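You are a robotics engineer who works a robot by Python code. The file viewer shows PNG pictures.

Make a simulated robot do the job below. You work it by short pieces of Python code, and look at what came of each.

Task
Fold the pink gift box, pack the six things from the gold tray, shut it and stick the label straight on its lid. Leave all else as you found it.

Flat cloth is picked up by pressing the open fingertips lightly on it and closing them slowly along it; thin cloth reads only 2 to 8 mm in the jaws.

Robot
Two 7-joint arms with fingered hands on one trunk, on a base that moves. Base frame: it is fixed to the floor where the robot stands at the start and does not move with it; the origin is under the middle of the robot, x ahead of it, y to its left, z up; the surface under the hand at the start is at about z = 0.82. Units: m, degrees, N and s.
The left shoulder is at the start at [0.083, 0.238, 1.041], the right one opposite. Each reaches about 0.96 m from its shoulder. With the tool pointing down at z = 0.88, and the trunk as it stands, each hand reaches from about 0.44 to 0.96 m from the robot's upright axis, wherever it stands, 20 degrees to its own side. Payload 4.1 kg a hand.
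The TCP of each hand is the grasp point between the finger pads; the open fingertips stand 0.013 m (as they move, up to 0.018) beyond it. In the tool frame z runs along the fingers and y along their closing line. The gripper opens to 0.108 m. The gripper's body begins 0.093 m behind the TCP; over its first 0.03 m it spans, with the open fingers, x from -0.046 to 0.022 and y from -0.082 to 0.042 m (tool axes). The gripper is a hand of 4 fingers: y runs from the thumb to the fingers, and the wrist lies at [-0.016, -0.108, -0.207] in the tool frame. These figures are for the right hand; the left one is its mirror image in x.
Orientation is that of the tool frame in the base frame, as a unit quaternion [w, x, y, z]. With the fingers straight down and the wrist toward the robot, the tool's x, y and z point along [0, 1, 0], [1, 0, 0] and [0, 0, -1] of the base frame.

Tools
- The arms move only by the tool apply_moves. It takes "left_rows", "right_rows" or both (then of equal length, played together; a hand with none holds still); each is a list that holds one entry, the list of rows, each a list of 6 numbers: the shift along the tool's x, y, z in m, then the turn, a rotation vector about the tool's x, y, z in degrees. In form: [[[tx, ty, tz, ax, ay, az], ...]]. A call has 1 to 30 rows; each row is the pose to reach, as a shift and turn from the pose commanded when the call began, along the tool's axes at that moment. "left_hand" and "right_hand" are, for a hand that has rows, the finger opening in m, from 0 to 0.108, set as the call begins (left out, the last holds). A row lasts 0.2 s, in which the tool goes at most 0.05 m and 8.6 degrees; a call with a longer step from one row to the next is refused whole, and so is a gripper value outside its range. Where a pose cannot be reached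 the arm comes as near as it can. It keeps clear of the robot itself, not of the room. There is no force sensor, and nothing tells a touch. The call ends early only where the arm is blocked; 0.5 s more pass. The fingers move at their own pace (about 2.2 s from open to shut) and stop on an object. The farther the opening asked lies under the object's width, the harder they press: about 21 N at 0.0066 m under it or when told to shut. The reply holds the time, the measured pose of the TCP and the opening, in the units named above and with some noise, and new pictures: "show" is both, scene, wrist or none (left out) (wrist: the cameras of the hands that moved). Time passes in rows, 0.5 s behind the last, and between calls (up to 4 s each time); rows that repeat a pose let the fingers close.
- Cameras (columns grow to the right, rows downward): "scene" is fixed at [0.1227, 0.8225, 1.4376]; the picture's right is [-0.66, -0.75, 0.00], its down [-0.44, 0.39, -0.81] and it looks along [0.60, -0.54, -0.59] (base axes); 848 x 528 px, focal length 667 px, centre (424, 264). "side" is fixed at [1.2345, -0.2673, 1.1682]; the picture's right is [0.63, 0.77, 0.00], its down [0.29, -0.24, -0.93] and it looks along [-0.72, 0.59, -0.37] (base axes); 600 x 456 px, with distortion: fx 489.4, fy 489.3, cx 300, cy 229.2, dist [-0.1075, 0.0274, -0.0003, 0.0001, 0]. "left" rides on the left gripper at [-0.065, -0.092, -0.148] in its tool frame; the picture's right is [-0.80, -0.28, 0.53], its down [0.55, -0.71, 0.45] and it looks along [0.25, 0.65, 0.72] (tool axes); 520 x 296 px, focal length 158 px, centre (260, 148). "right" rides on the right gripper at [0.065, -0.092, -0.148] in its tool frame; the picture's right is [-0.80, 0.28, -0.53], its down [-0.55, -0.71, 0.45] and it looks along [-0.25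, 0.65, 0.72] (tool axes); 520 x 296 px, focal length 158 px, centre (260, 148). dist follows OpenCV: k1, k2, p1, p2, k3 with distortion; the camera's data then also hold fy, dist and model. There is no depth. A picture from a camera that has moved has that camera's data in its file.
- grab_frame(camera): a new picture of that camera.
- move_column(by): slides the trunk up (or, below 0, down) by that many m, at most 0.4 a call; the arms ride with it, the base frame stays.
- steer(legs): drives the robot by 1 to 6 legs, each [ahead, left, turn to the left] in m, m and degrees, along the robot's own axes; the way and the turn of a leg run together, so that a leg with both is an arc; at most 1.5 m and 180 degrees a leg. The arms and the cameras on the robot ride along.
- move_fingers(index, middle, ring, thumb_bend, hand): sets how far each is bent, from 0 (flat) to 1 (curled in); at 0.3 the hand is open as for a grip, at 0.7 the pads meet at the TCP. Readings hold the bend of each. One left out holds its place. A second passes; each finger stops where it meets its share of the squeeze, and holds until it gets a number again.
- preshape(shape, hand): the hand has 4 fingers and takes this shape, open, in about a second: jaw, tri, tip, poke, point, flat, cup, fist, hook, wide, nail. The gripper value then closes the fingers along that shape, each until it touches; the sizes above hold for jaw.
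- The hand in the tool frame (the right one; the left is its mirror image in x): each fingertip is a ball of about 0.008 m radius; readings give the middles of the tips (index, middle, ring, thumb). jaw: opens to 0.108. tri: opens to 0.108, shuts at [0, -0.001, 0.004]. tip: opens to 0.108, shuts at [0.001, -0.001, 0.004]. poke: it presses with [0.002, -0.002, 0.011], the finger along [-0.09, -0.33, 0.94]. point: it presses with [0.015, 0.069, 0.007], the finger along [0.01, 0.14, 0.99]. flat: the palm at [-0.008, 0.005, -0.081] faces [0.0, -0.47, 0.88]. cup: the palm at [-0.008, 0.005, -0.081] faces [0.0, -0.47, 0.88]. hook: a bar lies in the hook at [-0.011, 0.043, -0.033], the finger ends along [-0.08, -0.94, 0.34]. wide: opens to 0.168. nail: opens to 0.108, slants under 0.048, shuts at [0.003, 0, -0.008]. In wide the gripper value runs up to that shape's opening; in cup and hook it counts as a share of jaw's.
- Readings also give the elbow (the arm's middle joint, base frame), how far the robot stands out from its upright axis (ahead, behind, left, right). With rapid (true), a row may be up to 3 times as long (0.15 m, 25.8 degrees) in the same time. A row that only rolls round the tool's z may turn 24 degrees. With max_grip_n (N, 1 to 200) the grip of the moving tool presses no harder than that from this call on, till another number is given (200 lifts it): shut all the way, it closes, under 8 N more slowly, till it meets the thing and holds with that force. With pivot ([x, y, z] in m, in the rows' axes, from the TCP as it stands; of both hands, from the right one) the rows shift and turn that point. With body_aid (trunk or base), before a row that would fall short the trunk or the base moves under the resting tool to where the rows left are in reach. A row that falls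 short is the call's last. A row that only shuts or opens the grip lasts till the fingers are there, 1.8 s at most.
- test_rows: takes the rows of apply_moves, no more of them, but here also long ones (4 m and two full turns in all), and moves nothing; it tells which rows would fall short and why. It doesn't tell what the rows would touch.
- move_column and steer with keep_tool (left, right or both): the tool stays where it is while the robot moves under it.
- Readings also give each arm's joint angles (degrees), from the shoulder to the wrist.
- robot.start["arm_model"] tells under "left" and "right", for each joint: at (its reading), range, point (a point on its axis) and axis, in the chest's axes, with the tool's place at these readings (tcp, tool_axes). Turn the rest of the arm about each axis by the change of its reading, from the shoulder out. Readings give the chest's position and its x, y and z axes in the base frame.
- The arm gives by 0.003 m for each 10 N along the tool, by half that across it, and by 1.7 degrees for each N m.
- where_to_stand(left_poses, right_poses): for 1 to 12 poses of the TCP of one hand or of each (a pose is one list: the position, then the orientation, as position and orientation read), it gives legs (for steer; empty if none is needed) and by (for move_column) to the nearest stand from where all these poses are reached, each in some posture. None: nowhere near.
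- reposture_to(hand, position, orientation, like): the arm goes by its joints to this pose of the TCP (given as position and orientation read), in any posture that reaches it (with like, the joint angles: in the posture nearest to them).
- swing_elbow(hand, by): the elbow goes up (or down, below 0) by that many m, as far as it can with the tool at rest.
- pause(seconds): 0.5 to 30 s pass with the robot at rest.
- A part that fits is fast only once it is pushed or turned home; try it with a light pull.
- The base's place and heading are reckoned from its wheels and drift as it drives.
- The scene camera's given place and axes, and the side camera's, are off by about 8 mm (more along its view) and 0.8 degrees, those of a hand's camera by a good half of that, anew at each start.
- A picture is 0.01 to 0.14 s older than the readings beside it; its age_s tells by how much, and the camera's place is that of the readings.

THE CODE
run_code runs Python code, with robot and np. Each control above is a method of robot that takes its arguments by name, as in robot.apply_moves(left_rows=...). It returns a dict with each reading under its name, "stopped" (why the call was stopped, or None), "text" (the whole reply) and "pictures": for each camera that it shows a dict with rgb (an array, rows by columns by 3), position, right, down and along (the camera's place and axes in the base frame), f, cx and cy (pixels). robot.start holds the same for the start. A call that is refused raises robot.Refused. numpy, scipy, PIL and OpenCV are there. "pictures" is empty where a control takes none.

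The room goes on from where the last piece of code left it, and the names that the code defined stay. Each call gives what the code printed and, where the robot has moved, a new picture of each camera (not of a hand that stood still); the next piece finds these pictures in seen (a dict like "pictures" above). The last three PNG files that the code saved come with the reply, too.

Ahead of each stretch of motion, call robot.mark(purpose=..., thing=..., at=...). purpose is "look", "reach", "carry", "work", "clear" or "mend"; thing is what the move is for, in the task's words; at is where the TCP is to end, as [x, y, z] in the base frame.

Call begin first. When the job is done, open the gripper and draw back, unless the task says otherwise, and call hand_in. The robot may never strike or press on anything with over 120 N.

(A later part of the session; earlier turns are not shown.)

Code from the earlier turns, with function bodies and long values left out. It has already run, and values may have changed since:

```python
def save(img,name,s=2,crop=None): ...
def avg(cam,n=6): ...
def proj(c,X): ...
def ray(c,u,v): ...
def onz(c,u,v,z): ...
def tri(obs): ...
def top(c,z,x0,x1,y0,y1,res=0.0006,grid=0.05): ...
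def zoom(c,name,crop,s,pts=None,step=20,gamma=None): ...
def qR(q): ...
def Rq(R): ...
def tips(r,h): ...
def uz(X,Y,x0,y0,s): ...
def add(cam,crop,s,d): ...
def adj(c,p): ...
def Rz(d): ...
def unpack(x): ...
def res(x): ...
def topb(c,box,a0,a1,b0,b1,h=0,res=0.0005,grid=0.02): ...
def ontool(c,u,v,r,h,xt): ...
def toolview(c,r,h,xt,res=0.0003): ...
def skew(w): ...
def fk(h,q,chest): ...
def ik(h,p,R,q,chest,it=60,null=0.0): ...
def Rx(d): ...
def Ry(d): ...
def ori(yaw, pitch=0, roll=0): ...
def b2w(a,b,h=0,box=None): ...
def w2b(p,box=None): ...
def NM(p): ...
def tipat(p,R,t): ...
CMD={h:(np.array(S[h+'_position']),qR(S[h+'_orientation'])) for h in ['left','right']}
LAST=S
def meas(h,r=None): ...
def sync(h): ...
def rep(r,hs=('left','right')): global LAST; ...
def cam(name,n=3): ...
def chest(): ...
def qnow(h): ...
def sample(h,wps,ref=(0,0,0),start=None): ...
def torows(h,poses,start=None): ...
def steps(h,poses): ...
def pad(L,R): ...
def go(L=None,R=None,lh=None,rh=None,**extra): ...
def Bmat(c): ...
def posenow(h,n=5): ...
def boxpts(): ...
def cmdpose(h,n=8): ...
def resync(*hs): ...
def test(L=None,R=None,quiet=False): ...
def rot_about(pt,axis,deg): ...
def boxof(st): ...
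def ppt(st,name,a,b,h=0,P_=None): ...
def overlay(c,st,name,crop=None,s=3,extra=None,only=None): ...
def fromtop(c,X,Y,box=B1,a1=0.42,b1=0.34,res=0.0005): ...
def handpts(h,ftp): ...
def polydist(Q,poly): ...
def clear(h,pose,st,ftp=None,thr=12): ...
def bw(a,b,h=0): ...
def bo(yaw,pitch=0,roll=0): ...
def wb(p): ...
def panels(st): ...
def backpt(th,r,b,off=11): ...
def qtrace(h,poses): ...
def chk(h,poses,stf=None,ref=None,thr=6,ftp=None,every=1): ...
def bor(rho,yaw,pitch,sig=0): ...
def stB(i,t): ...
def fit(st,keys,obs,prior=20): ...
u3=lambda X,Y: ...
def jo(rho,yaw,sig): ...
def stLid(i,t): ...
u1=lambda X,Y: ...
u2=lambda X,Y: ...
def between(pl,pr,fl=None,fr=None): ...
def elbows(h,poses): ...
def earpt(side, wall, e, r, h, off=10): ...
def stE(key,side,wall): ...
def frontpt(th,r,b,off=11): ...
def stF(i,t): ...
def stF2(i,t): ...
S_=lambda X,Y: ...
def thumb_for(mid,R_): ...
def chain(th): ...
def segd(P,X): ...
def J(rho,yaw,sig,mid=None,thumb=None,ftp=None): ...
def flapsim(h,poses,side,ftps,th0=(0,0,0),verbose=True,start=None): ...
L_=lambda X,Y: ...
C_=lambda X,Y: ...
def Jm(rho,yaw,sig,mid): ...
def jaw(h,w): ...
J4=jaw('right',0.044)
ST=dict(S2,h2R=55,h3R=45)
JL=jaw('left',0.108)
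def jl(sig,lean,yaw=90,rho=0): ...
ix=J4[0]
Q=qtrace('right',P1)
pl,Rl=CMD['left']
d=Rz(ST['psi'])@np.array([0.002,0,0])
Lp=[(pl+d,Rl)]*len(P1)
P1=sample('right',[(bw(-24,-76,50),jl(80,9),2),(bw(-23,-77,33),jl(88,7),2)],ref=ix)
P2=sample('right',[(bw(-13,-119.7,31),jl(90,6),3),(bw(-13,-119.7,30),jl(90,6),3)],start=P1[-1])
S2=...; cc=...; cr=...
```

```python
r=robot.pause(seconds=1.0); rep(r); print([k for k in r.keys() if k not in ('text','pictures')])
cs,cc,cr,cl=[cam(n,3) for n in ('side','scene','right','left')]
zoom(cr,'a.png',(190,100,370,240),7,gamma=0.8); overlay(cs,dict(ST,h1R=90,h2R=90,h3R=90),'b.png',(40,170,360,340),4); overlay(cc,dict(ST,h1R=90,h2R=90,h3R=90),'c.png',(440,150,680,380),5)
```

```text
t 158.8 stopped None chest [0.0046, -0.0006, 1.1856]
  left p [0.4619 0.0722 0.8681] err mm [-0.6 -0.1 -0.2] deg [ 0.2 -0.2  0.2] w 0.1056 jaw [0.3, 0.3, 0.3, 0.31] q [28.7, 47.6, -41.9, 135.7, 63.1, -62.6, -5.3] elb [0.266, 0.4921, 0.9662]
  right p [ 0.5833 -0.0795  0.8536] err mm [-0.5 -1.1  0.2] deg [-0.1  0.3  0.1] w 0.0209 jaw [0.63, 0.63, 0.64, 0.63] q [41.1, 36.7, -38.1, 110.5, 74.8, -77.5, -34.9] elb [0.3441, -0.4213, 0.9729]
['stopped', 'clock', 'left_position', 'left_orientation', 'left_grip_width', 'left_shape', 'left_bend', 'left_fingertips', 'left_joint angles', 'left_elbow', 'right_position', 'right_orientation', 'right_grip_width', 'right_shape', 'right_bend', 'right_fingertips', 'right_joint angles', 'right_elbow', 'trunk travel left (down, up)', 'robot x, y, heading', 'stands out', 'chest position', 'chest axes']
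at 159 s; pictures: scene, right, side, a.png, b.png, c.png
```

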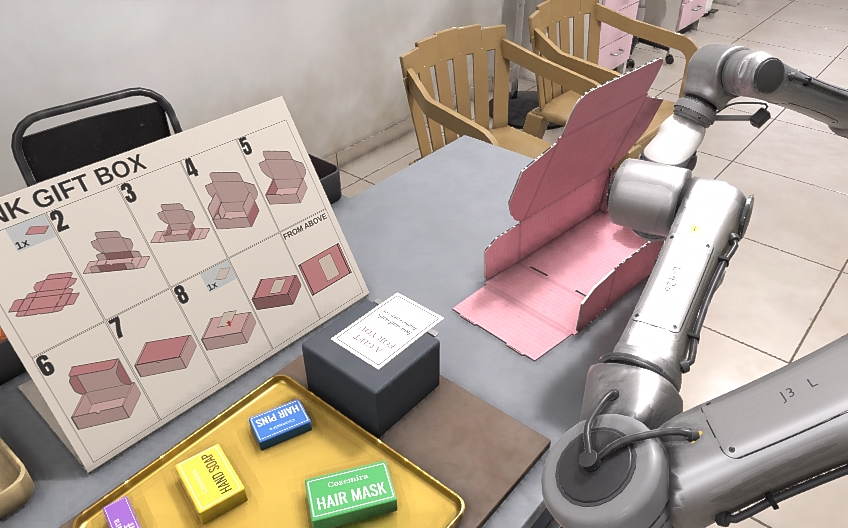

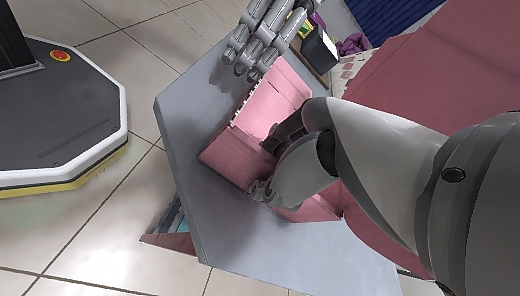

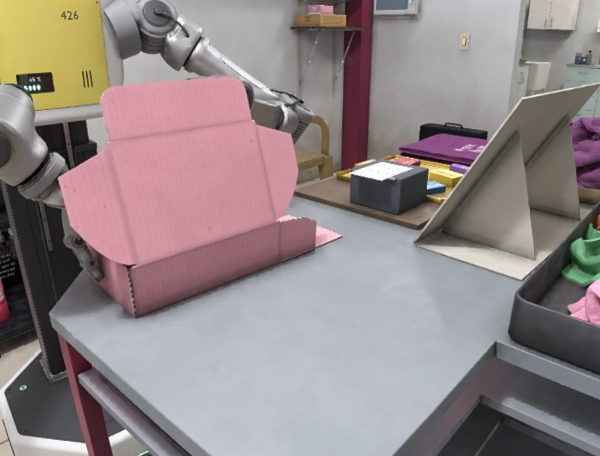

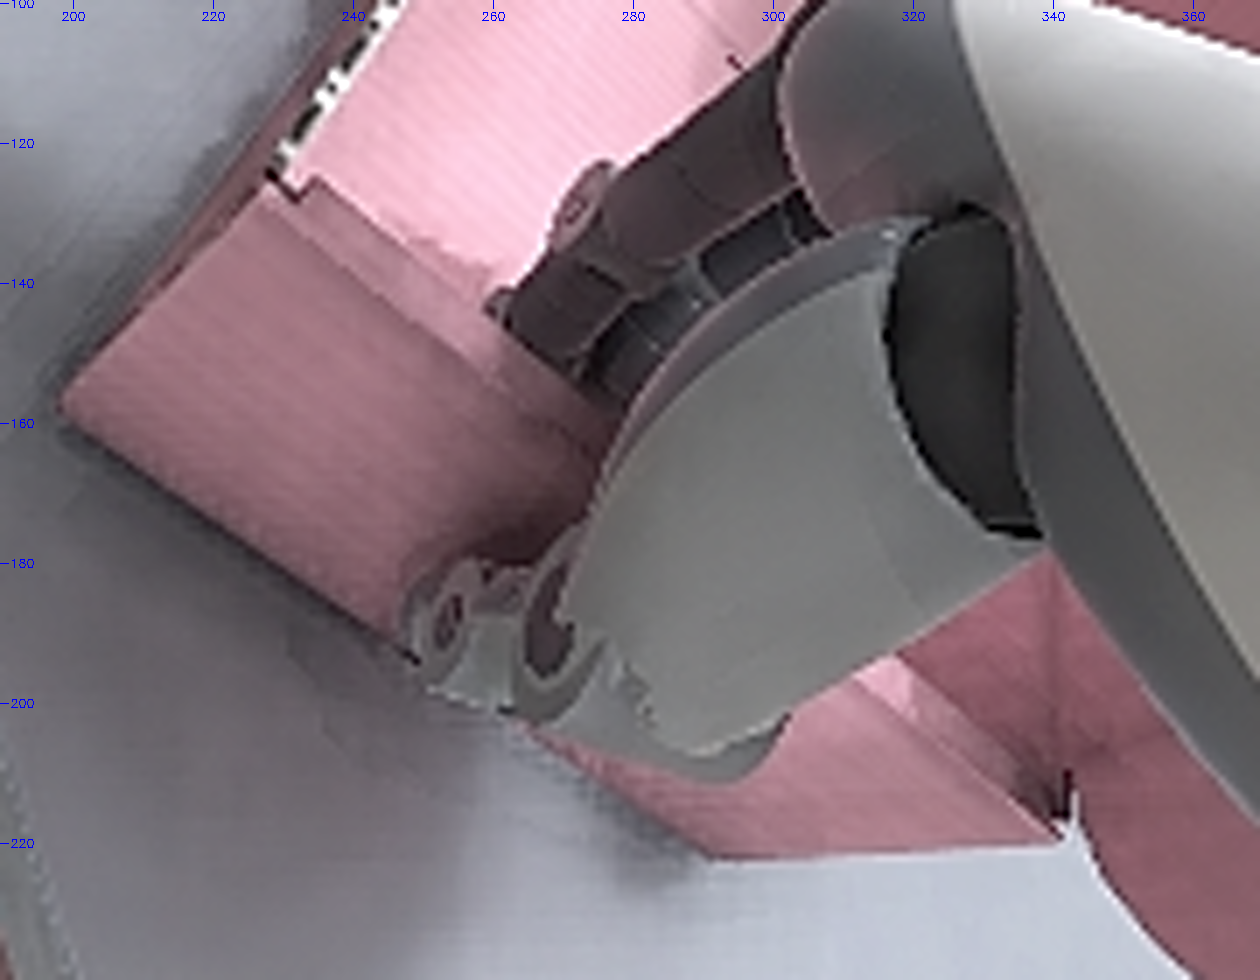

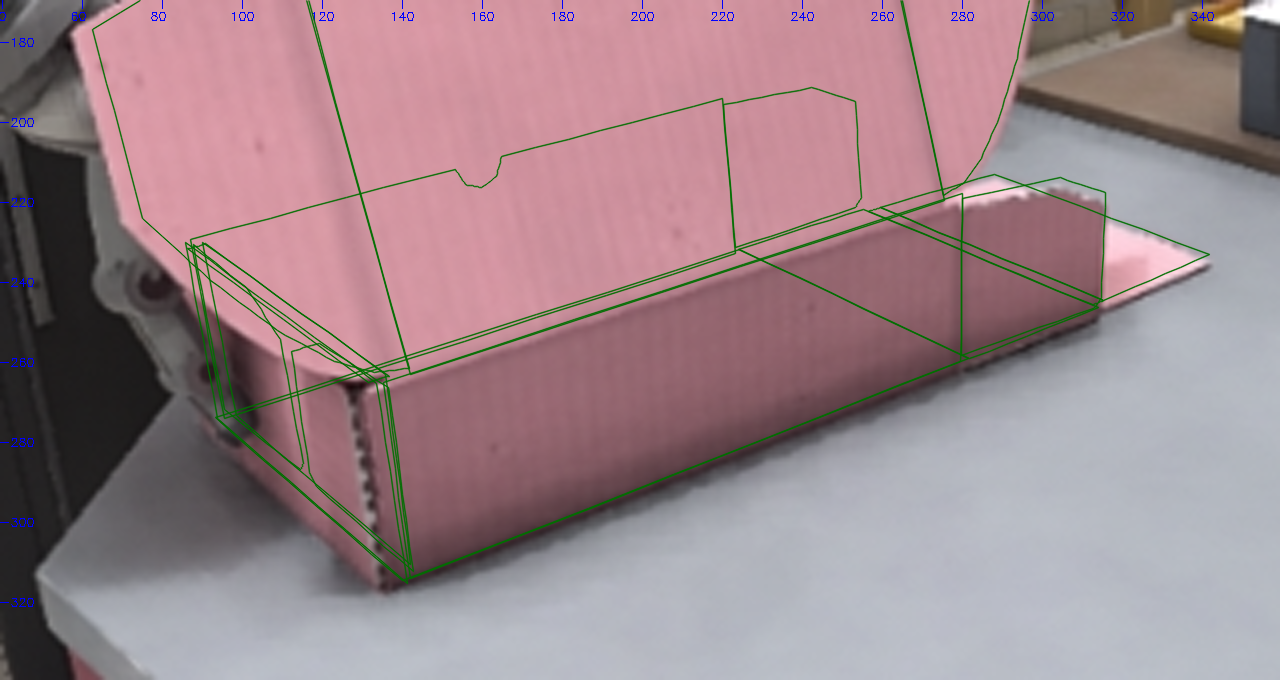

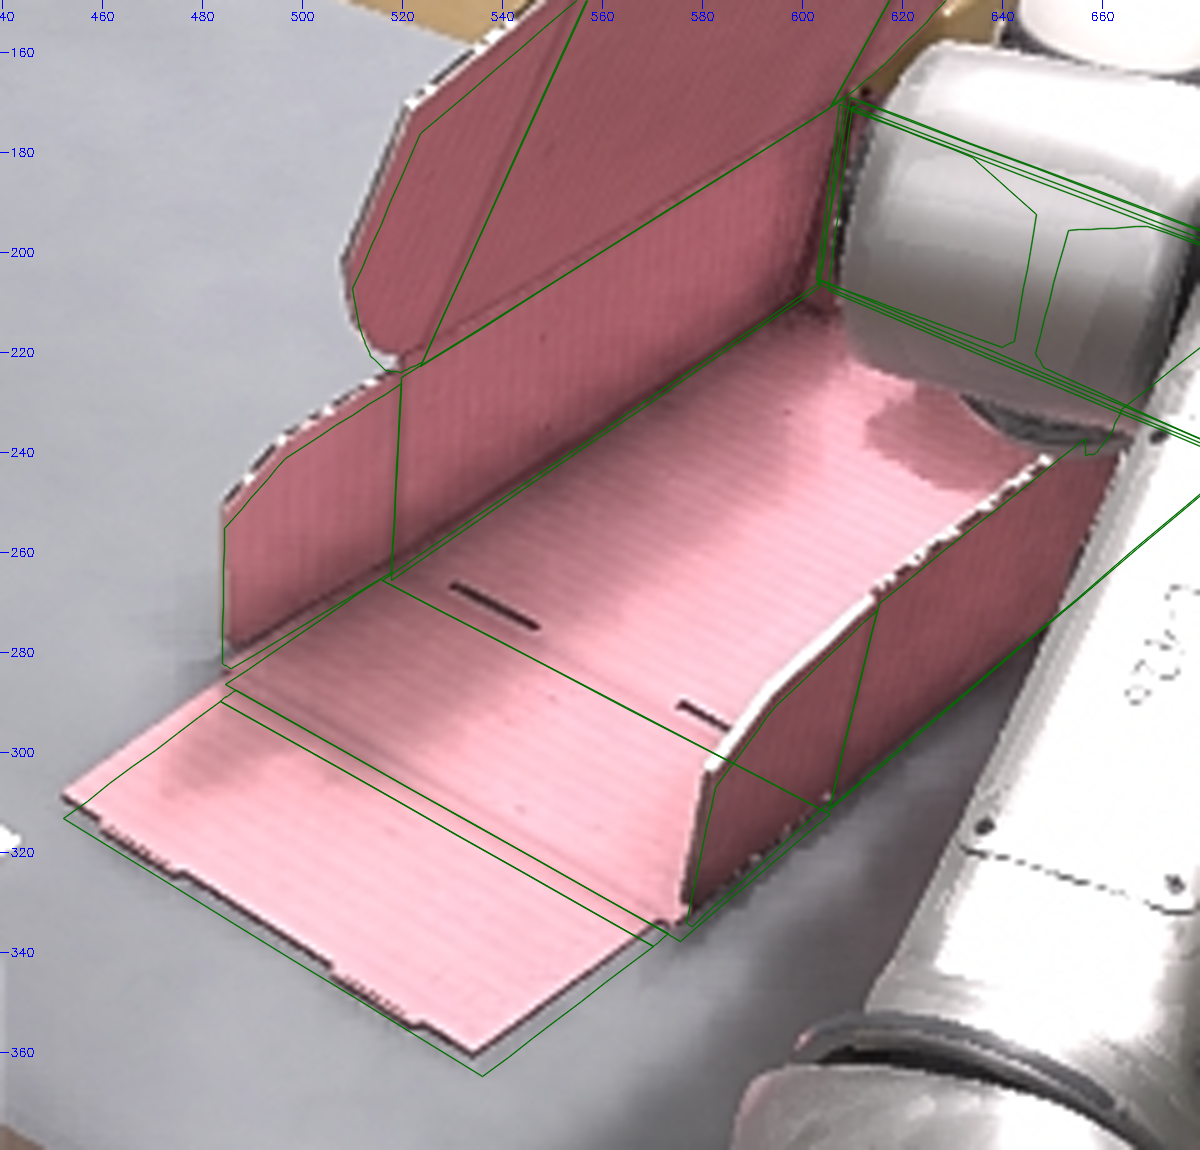

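```python
for k in range(6):
    r=robot.pause(seconds=0.7); LAST=r; print(r['clock'],r['right_grip_width'],r['right_fingertips'],[l for l in r['text'].split('\n') if 'click' in l.lower() or 'hear' in l.lower()])
    if k and abs(r['right_grip_width']-wprev)<0.0004: break
    wprev=r['right_grip_width']
rep(r)
cc,cr=[cam(n,3) for n in ('scene','right')]
zoom(cr,'a.png',(190,100,370,240),7,gamma=0.8); zoom(cc,'c.png',(570,150,650,240),12,gamma=0.6)
```

```text
159.5 0.0209 [[0.0086, 0.0176, 0.004], [-0.0097, 0.0176, 0.0042], [-0.027, 0.0159, 0.0001], [-0.0003, -0.0165, 0.0017]] []
160.2 0.02 [[0.0089, 0.0171, 0.0039], [-0.0093, 0.0173, 0.005], [-0.0267, 0.015, -0.0005], [0.0004, -0.0157, 0.0012]] []
161.2 0.0191 [[0.0089, 0.0171, 0.0039], [-0.0087, 0.0166, 0.0035], [-0.0267, 0.015, -0.0005], [0.0004, -0.0157, 0.0012]] []
161.9 0.0179 [[0.009, 0.0161, 0.0038], [-0.0097, 0.0156, 0.0044], [-0.0271, 0.0142, -0.0016], [0.0004, -0.0157, 0.0012]] []
162.8 0.0166 [[0.0094, 0.0156, 0.005], [-0.0091, 0.0137, 0.0031], [-0.0271, 0.0142, -0.0016], [-0.0003, -0.013, 0.0018]] []
163.8 0.0146 [[0.0093, 0.0147, 0.0049], [-0.0091, 0.0137, 0.0031], [-0.0269, 0.0124, -0.0011], [0.0008, -0.0123, 0.0019]] []
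t 163.8 stopped None chest [0.0047, -0.0007, 1.1856]
  left p [0.462  0.0721 0.8681] err mm [-0.5 -0.2 -0.2] deg [ 0.2 -0.2  0.2] w 0.1056 jaw [0.3, 0.3, 0.3, 0.31] q [28.7, 47.7, -41.9, 135.7, 63.1, -62.6, -5.3] elb [0.2669, 0.4898, 0.9669]
  right p [ 0.5833 -0.0797  0.8534] err mm [-0.5 -1.3  0. ] deg [-0.1  0.3  0.3] w 0.0146 jaw [0.66, 0.66, 0.67, 0.65] q [41.1, 36.7, -38.1, 110.4, 74.9, -77.5, -34.9] elb [0.3466, -0.422, 0.9747]
at 164 s; pictures: scene, right, side, a.png, c.png
```

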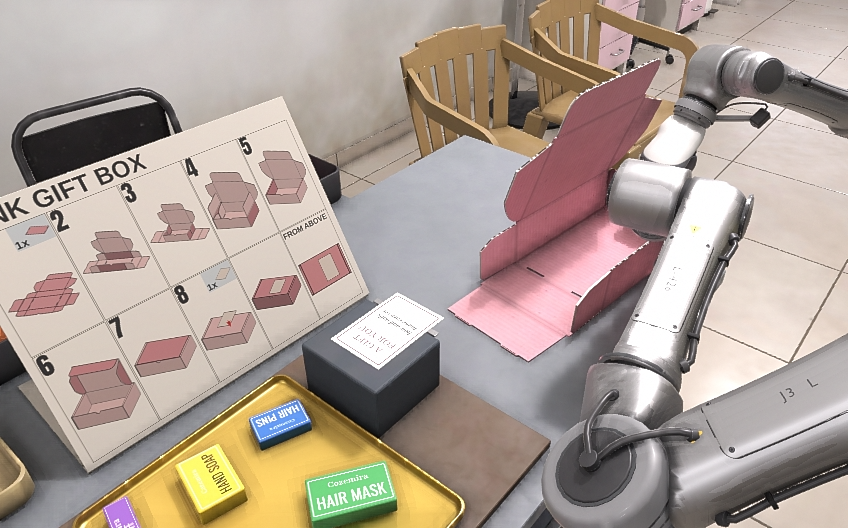

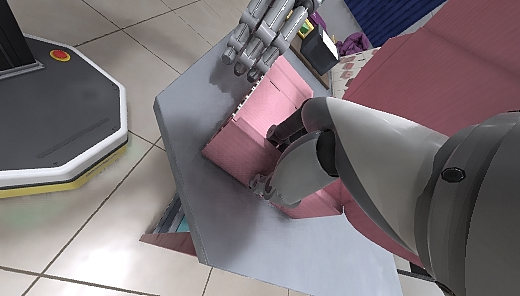

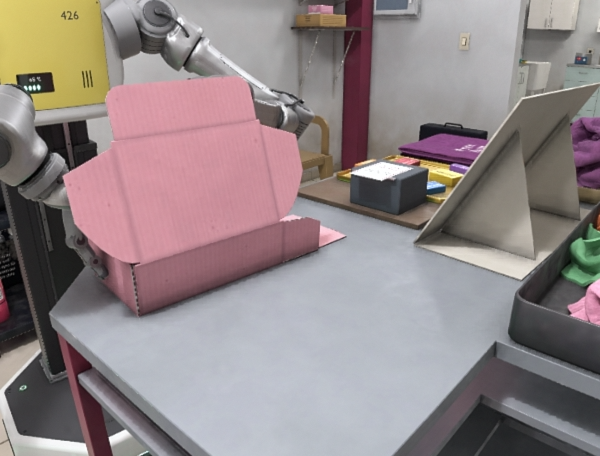

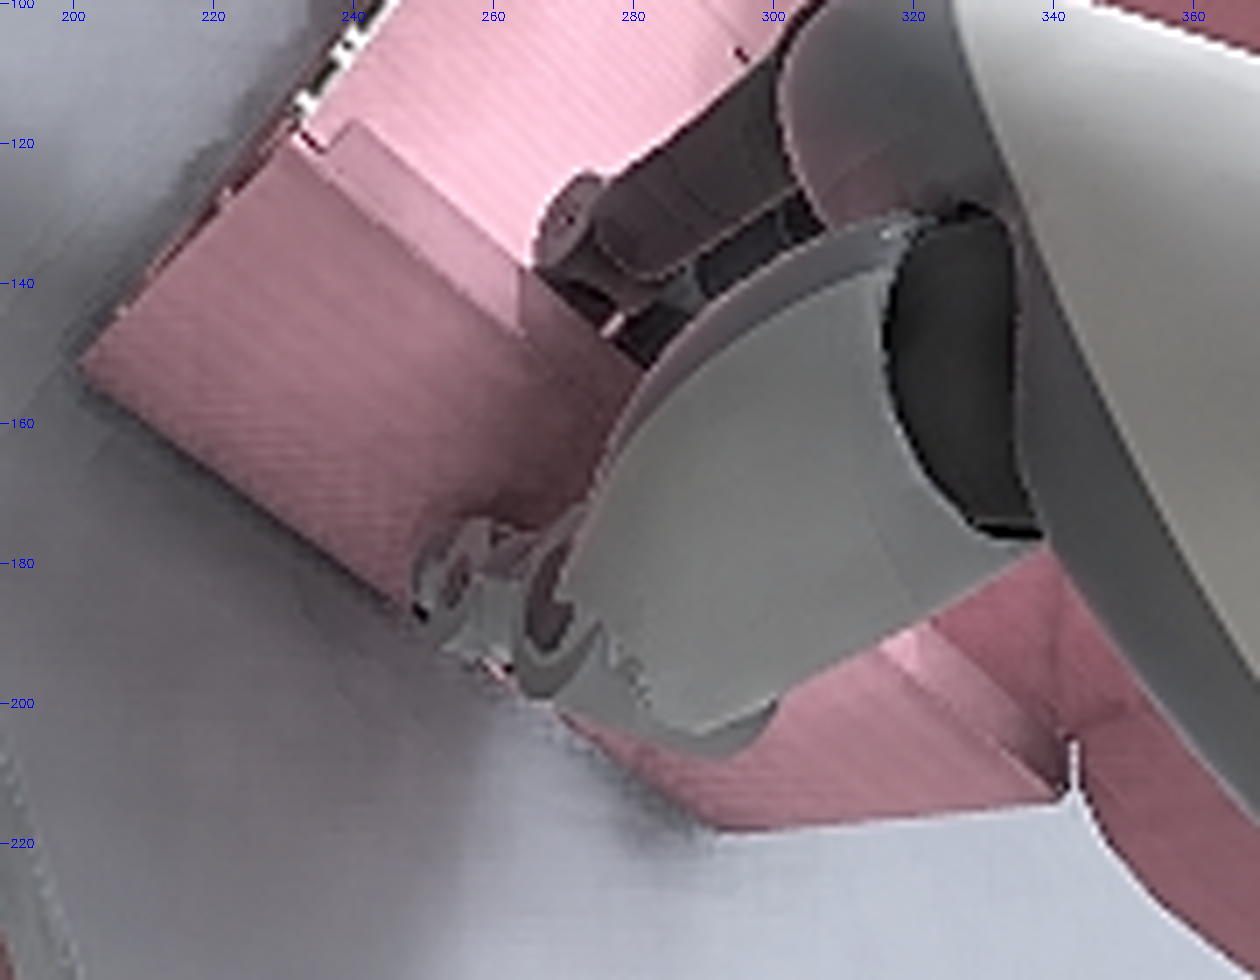

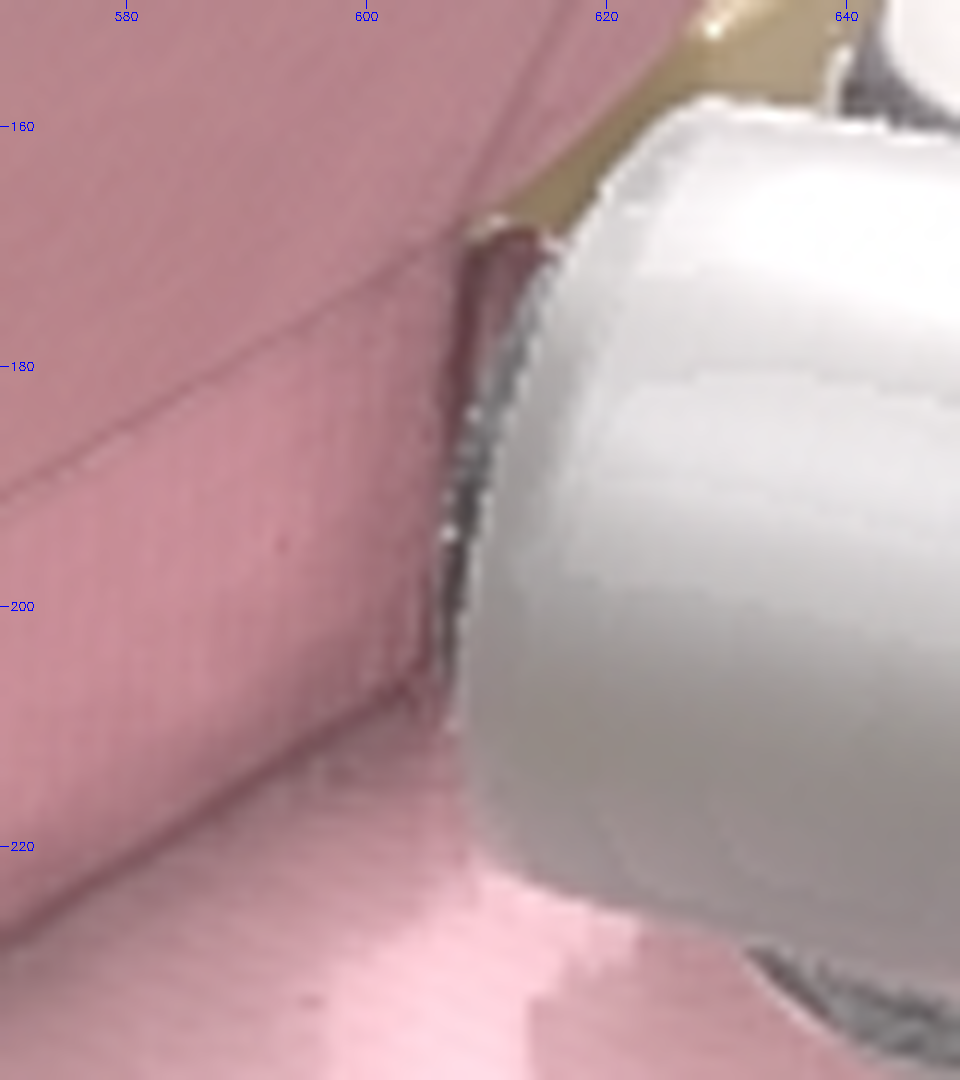

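```python
ws=[]
for k in range(8):
    r=robot.pause(seconds=0.7); LAST=r; ws.append(r['right_grip_width']); print(r['clock'],r['right_grip_width'],[k_ for k_ in r.keys() if k_ not in ('text','pictures')][23:],[l for l in r['text'].split('\n') if 'click' in l.lower() or 'hear' in l.lower()])
    if k>=2 and abs(ws[-1]-ws[-3])<0.0005: break
rep(r); print(r['right_fingertips'])
cs,cc,cr=[cam(n,3) for n in ('side','scene','right')]
zoom(cr,'a.png',(190,100,370,240),7,gamma=0.8); zoom(cc,'c.png',(570,150,650,240),12,gamma=0.6)
```

```text
165.0 0.0125 [] []
165.7 0.0124 [] []
166.4 0.0124 [] []
t 166.4 stopped None chest [0.0047, -0.0006, 1.1856]
  left p [0.462  0.0722 0.8681] err mm [-0.5 -0.1 -0.2] deg [ 0.2 -0.2  0.2] w 0.1056 jaw [0.3, 0.3, 0.3, 0.31] q [28.7, 47.7, -41.9, 135.7, 63.1, -62.6, -5.3] elb [0.2669, 0.4898, 0.9669]
  right p [ 0.5833 -0.0795  0.8531] err mm [-0.5 -1.1 -0.3] deg [-0.1  0.3  0.3] w 0.0124 jaw [0.68, 0.69, 0.69, 0.66] q [41.1, 36.7, -38.1, 110.4, 74.8, -77.5, -35.0] elb [0.346, -0.422, 0.9764]
[[0.0099, 0.0107, 0.0031], [-0.0106, 0.0116, 0.0037], [-0.0281, 0.0105, -0.0007], [0.0011, -0.0092, 0.0015]]
at 166 s; pictures: scene, side, a.png, c.png
```

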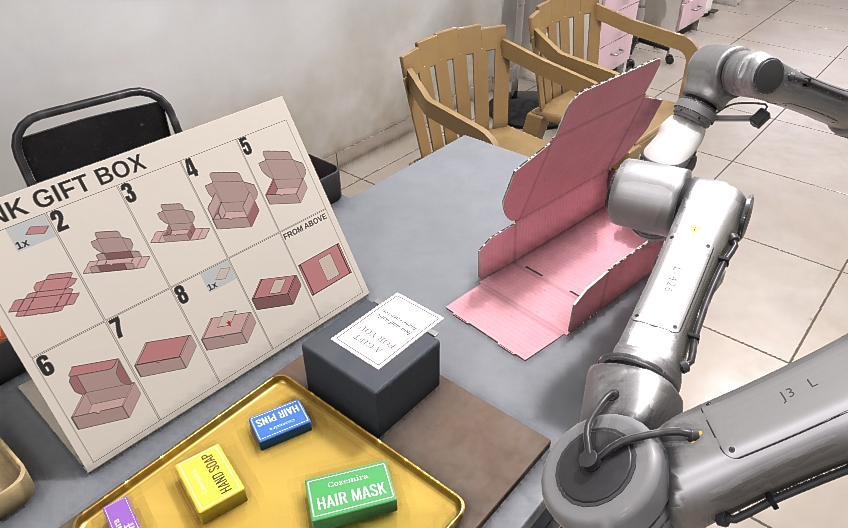

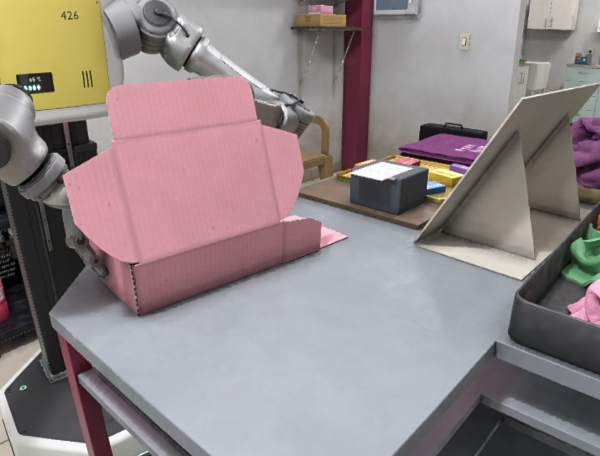

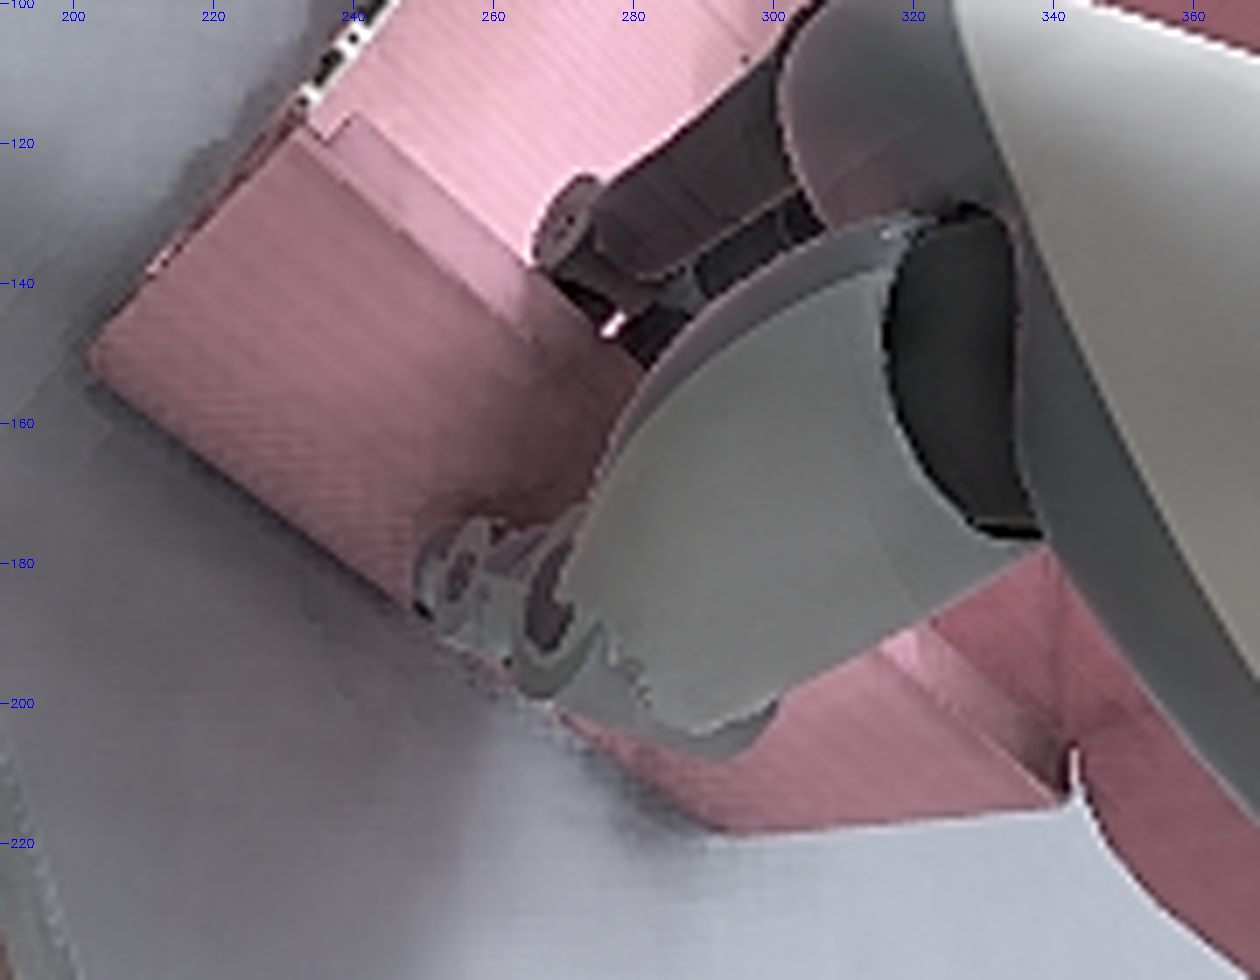

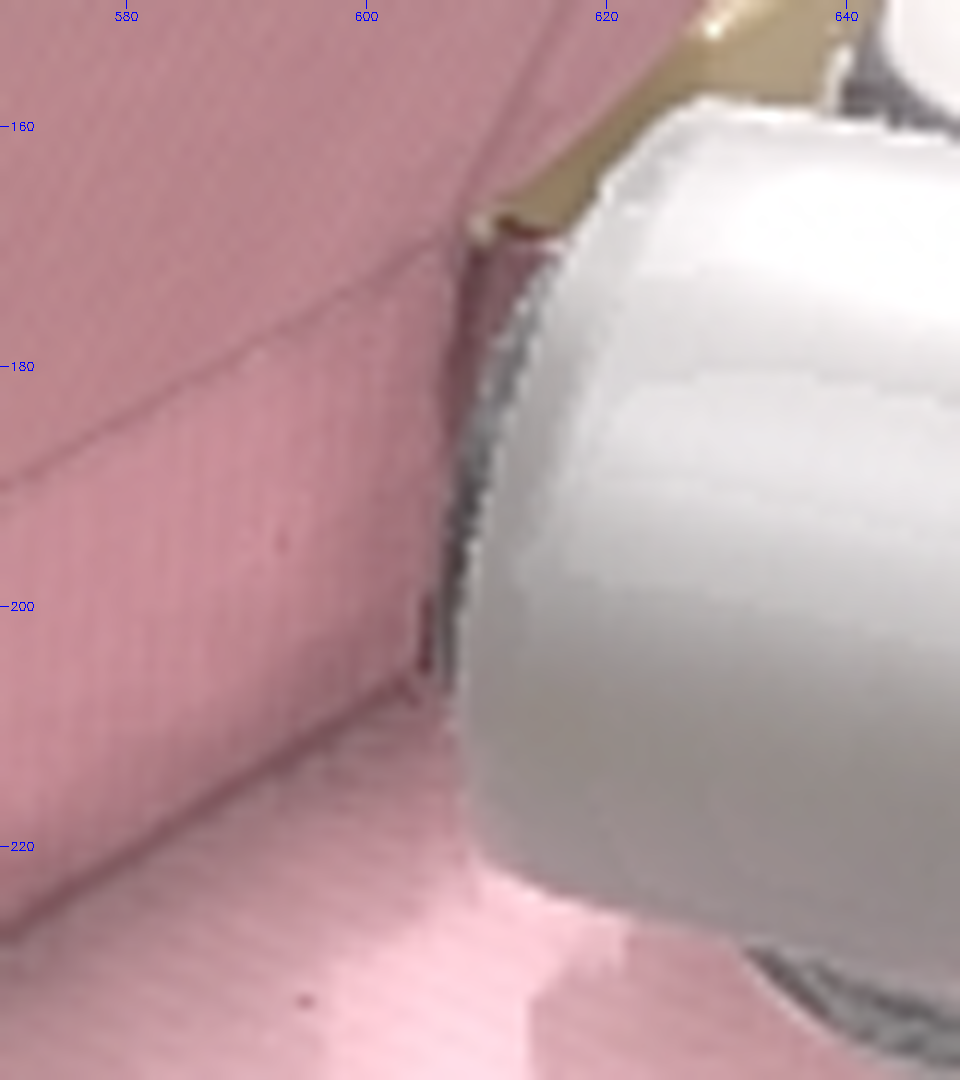

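```python
ST.update(h1R=90,h2R=90,h3R=90,F=89,B=89)
cl=cam('left',3)
overlay(cc,ST,'a.png',(440,150,680,380),5); overlay(cs,ST,'b.png',(40,60,360,340),4); overlay(cr,ST,'c.png',(190,40,370,240),6)
```

```text
at 166 s; pictures: a.png, b.png, c.png
```

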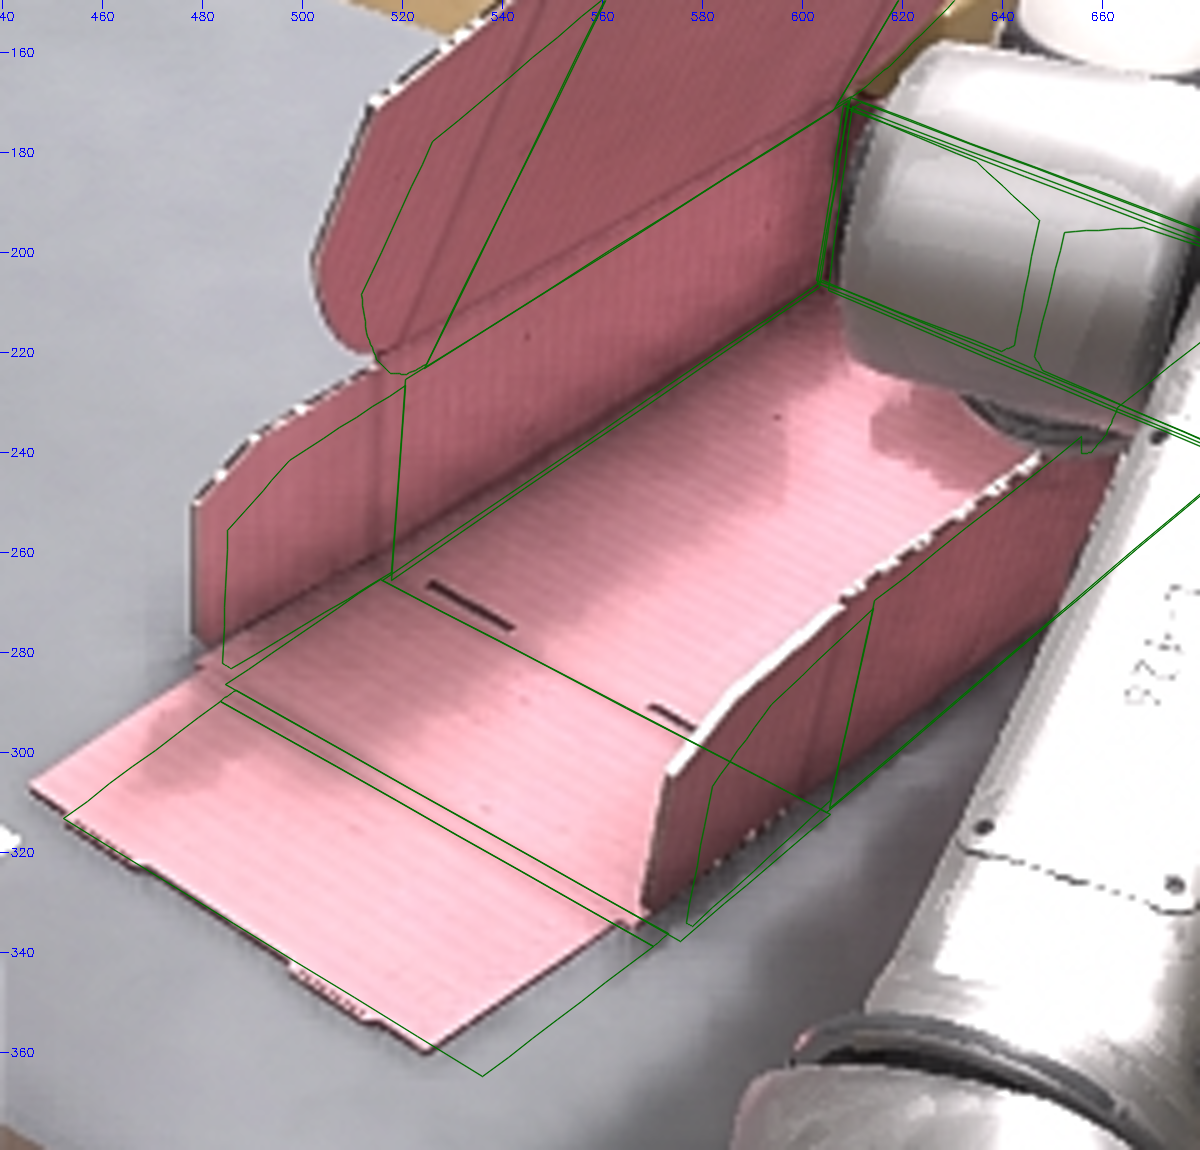

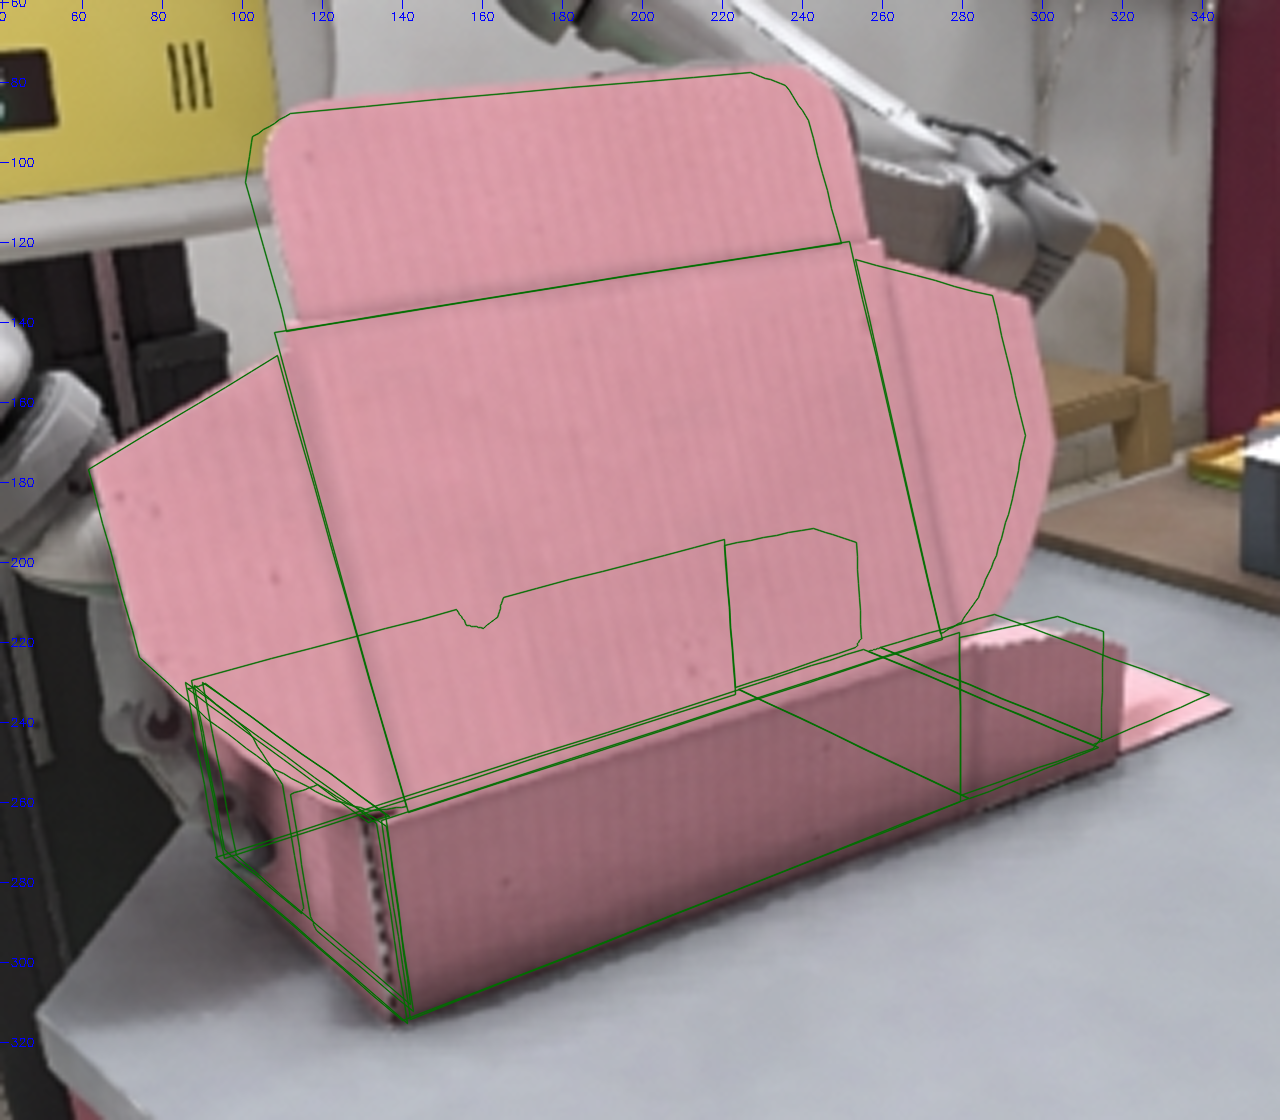

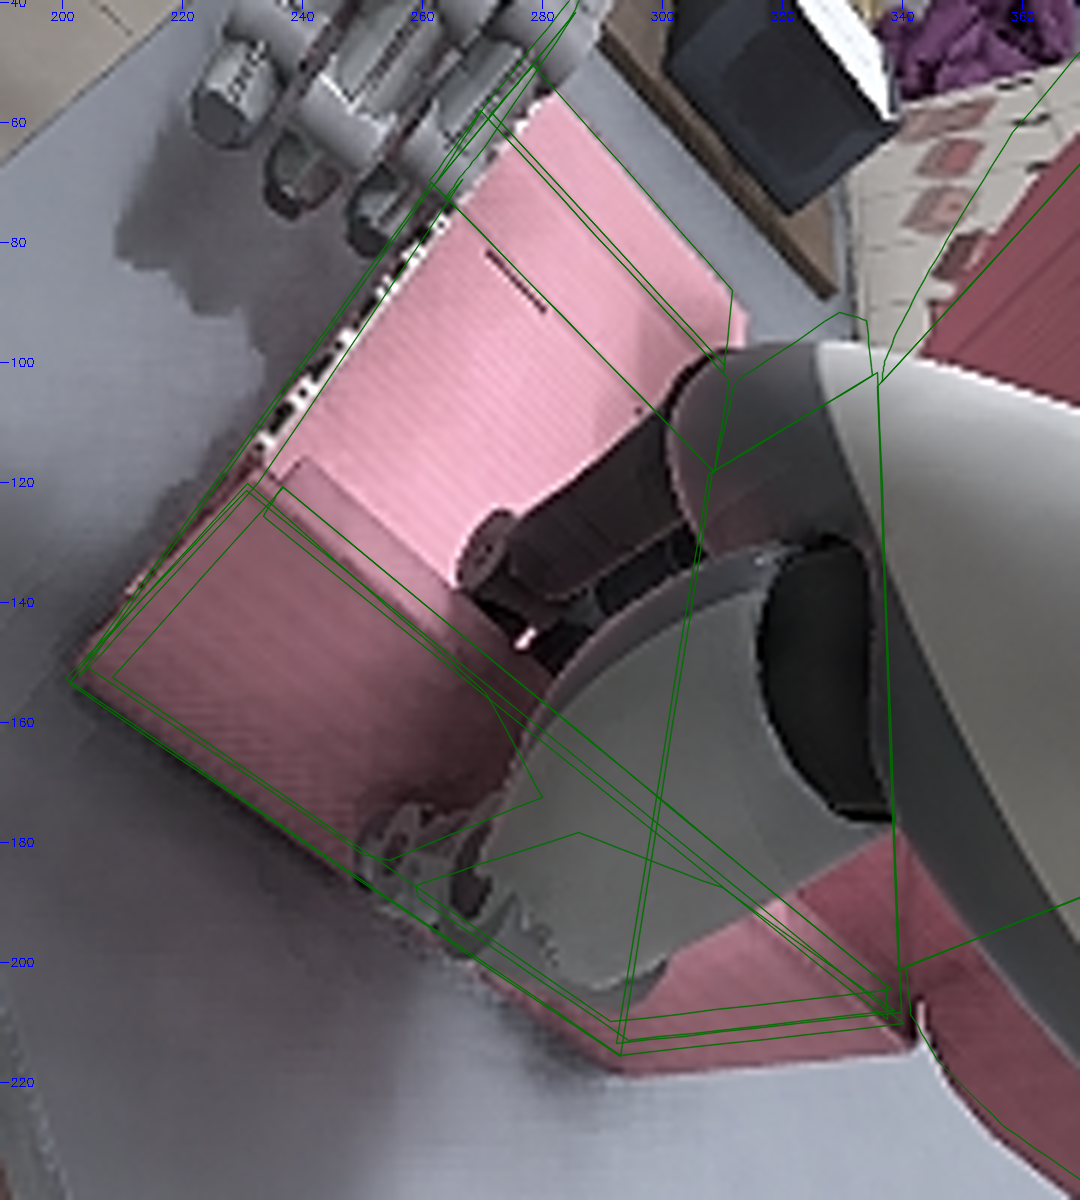

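```python
C_=lambda X,Y: uz(X,Y,440,150,5); S_=lambda X,Y: uz(X,Y,40,60,4); R_2=lambda X,Y: uz(X,Y,190,40,6)
obs=[(cc,'iL',73,274,C_(29,785)),(cc,'iL',-73,274,C_(427,1047)),(cc,'base',58.4,116.7,C_(430,583)),(cc,'base',25.3,116.7,C_(513,628)),(cc,'base',-25.9,116.7,C_(650,706)),
(cc,'eFL',-134,195,C_(670,773),-1.5),(cc,'F',-152.6,120,C_(846,594),-1.5),(cc,'eBL',134,195,C_(197,503),-1.5),(cc,'dL',276.7,175.6,C_(374,101),-1.5),
(cs,'iL',73,274,S_(1232,706)),(cs,'B',152,-120,S_(370,818),-3),(cs,'dL',276.7,175.6,S_(1029,298),-3),(cs,'dR',276.7,-175.6,S_(92,464),-3),(cs,'eBL',134,195,S_(1126,648),-3),
(cr,'base',-58.4,116.7,R_2(486,251)),(cr,'base',-25.9,116.7,R_2(546,311)),(cr,'oR',-80,-123,R_2(70,668),-3),(cr,'oR',80,-123,R_2(620,1078),-3),(cr,'oR',-80,-196,R_2(253,468),-3),(cr,'iL',73,274,R_2(748,315))]
S2=fit(ST,['x','y','psi','F','B','lid','h1R','eFL','eBL','dL','dR'],obs,prior=3)
S3=fit(S2,['x','y','psi','F','B','lid','h1R','eFL','eBL','dL','dR','z','rx'],obs,prior=3)
ST=S2
print(np.round(wb(tips(LAST,'right')),1)); print(np.round(wb(tips(LAST,'left')),1))
overlay(cr,ST,'c.png',(190,40,370,240),6);
```

```text
{'x': 0.5931, 'y': 0.0423, 'psi': 1.4736, 'F': 87.902, 'B': 90.7396, 'lid': 12.991, 'h1R': 92.7813, 'eFL': -1.4133, 'eBL': -5.543, 'dL': 1.2874, 'dR': 1.6472} res [ 0.   0.4 -0.6  0.7 -0.3 -0.   0.   0.4  0.1  0.2 -0.1  0.2 -0.2  0.3 -0.3 -0.3 -0.1 -0.3 -0.1  0.   0.4  1.3 -0.6 -0.9 -0.2 -0.9 -0.2 -1.   0.5
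 -0.5  0.6  0.3 -1.   0.9 -1.   0.   0.3  0.2  0.6  0. ]
{'x': 0.5931, 'y': 0.0421, 'psi': 1.451, 'F': 87.858, 'B': 90.0665, 'lid': 14.0446, 'h1R': 92.3222, 'eFL': -1.3944, 'eBL': -5.0639, 'dL': 1.3893, 'dR': 2.1181, 'z': 0.3503, 'rx': -0.1265} res [ 0.1  0.4 -0.6  0.8 -0.2 -0.2  0.1  0.3  0.2  0.  -0.1  0.2 -0.2  0.3 -0.3 -0.3 -0.2 -0.1 -0.2  0.2  0.5  1.1 -0.5 -0.7 -0.2 -1.4 -0.2 -0.9  0.5
 -0.4  0.6  0.3 -1.   0.8 -0.8  0.2  0.3  0.2  0.5  0.2]
[[ -23.  -111.3   25.6]
 [  -2.6 -109.4   27.1]
 [  14.4 -109.7   33.2]
 [ -13.4 -130.7   28.1]]
[[-128.   -27.5   51.5]
 [-108.9  -25.7   50.7]
 [ -91.6  -21.1   54.9]
 [-134.1   93.5   32.6]]
at 166 s; pictures: c.png
```

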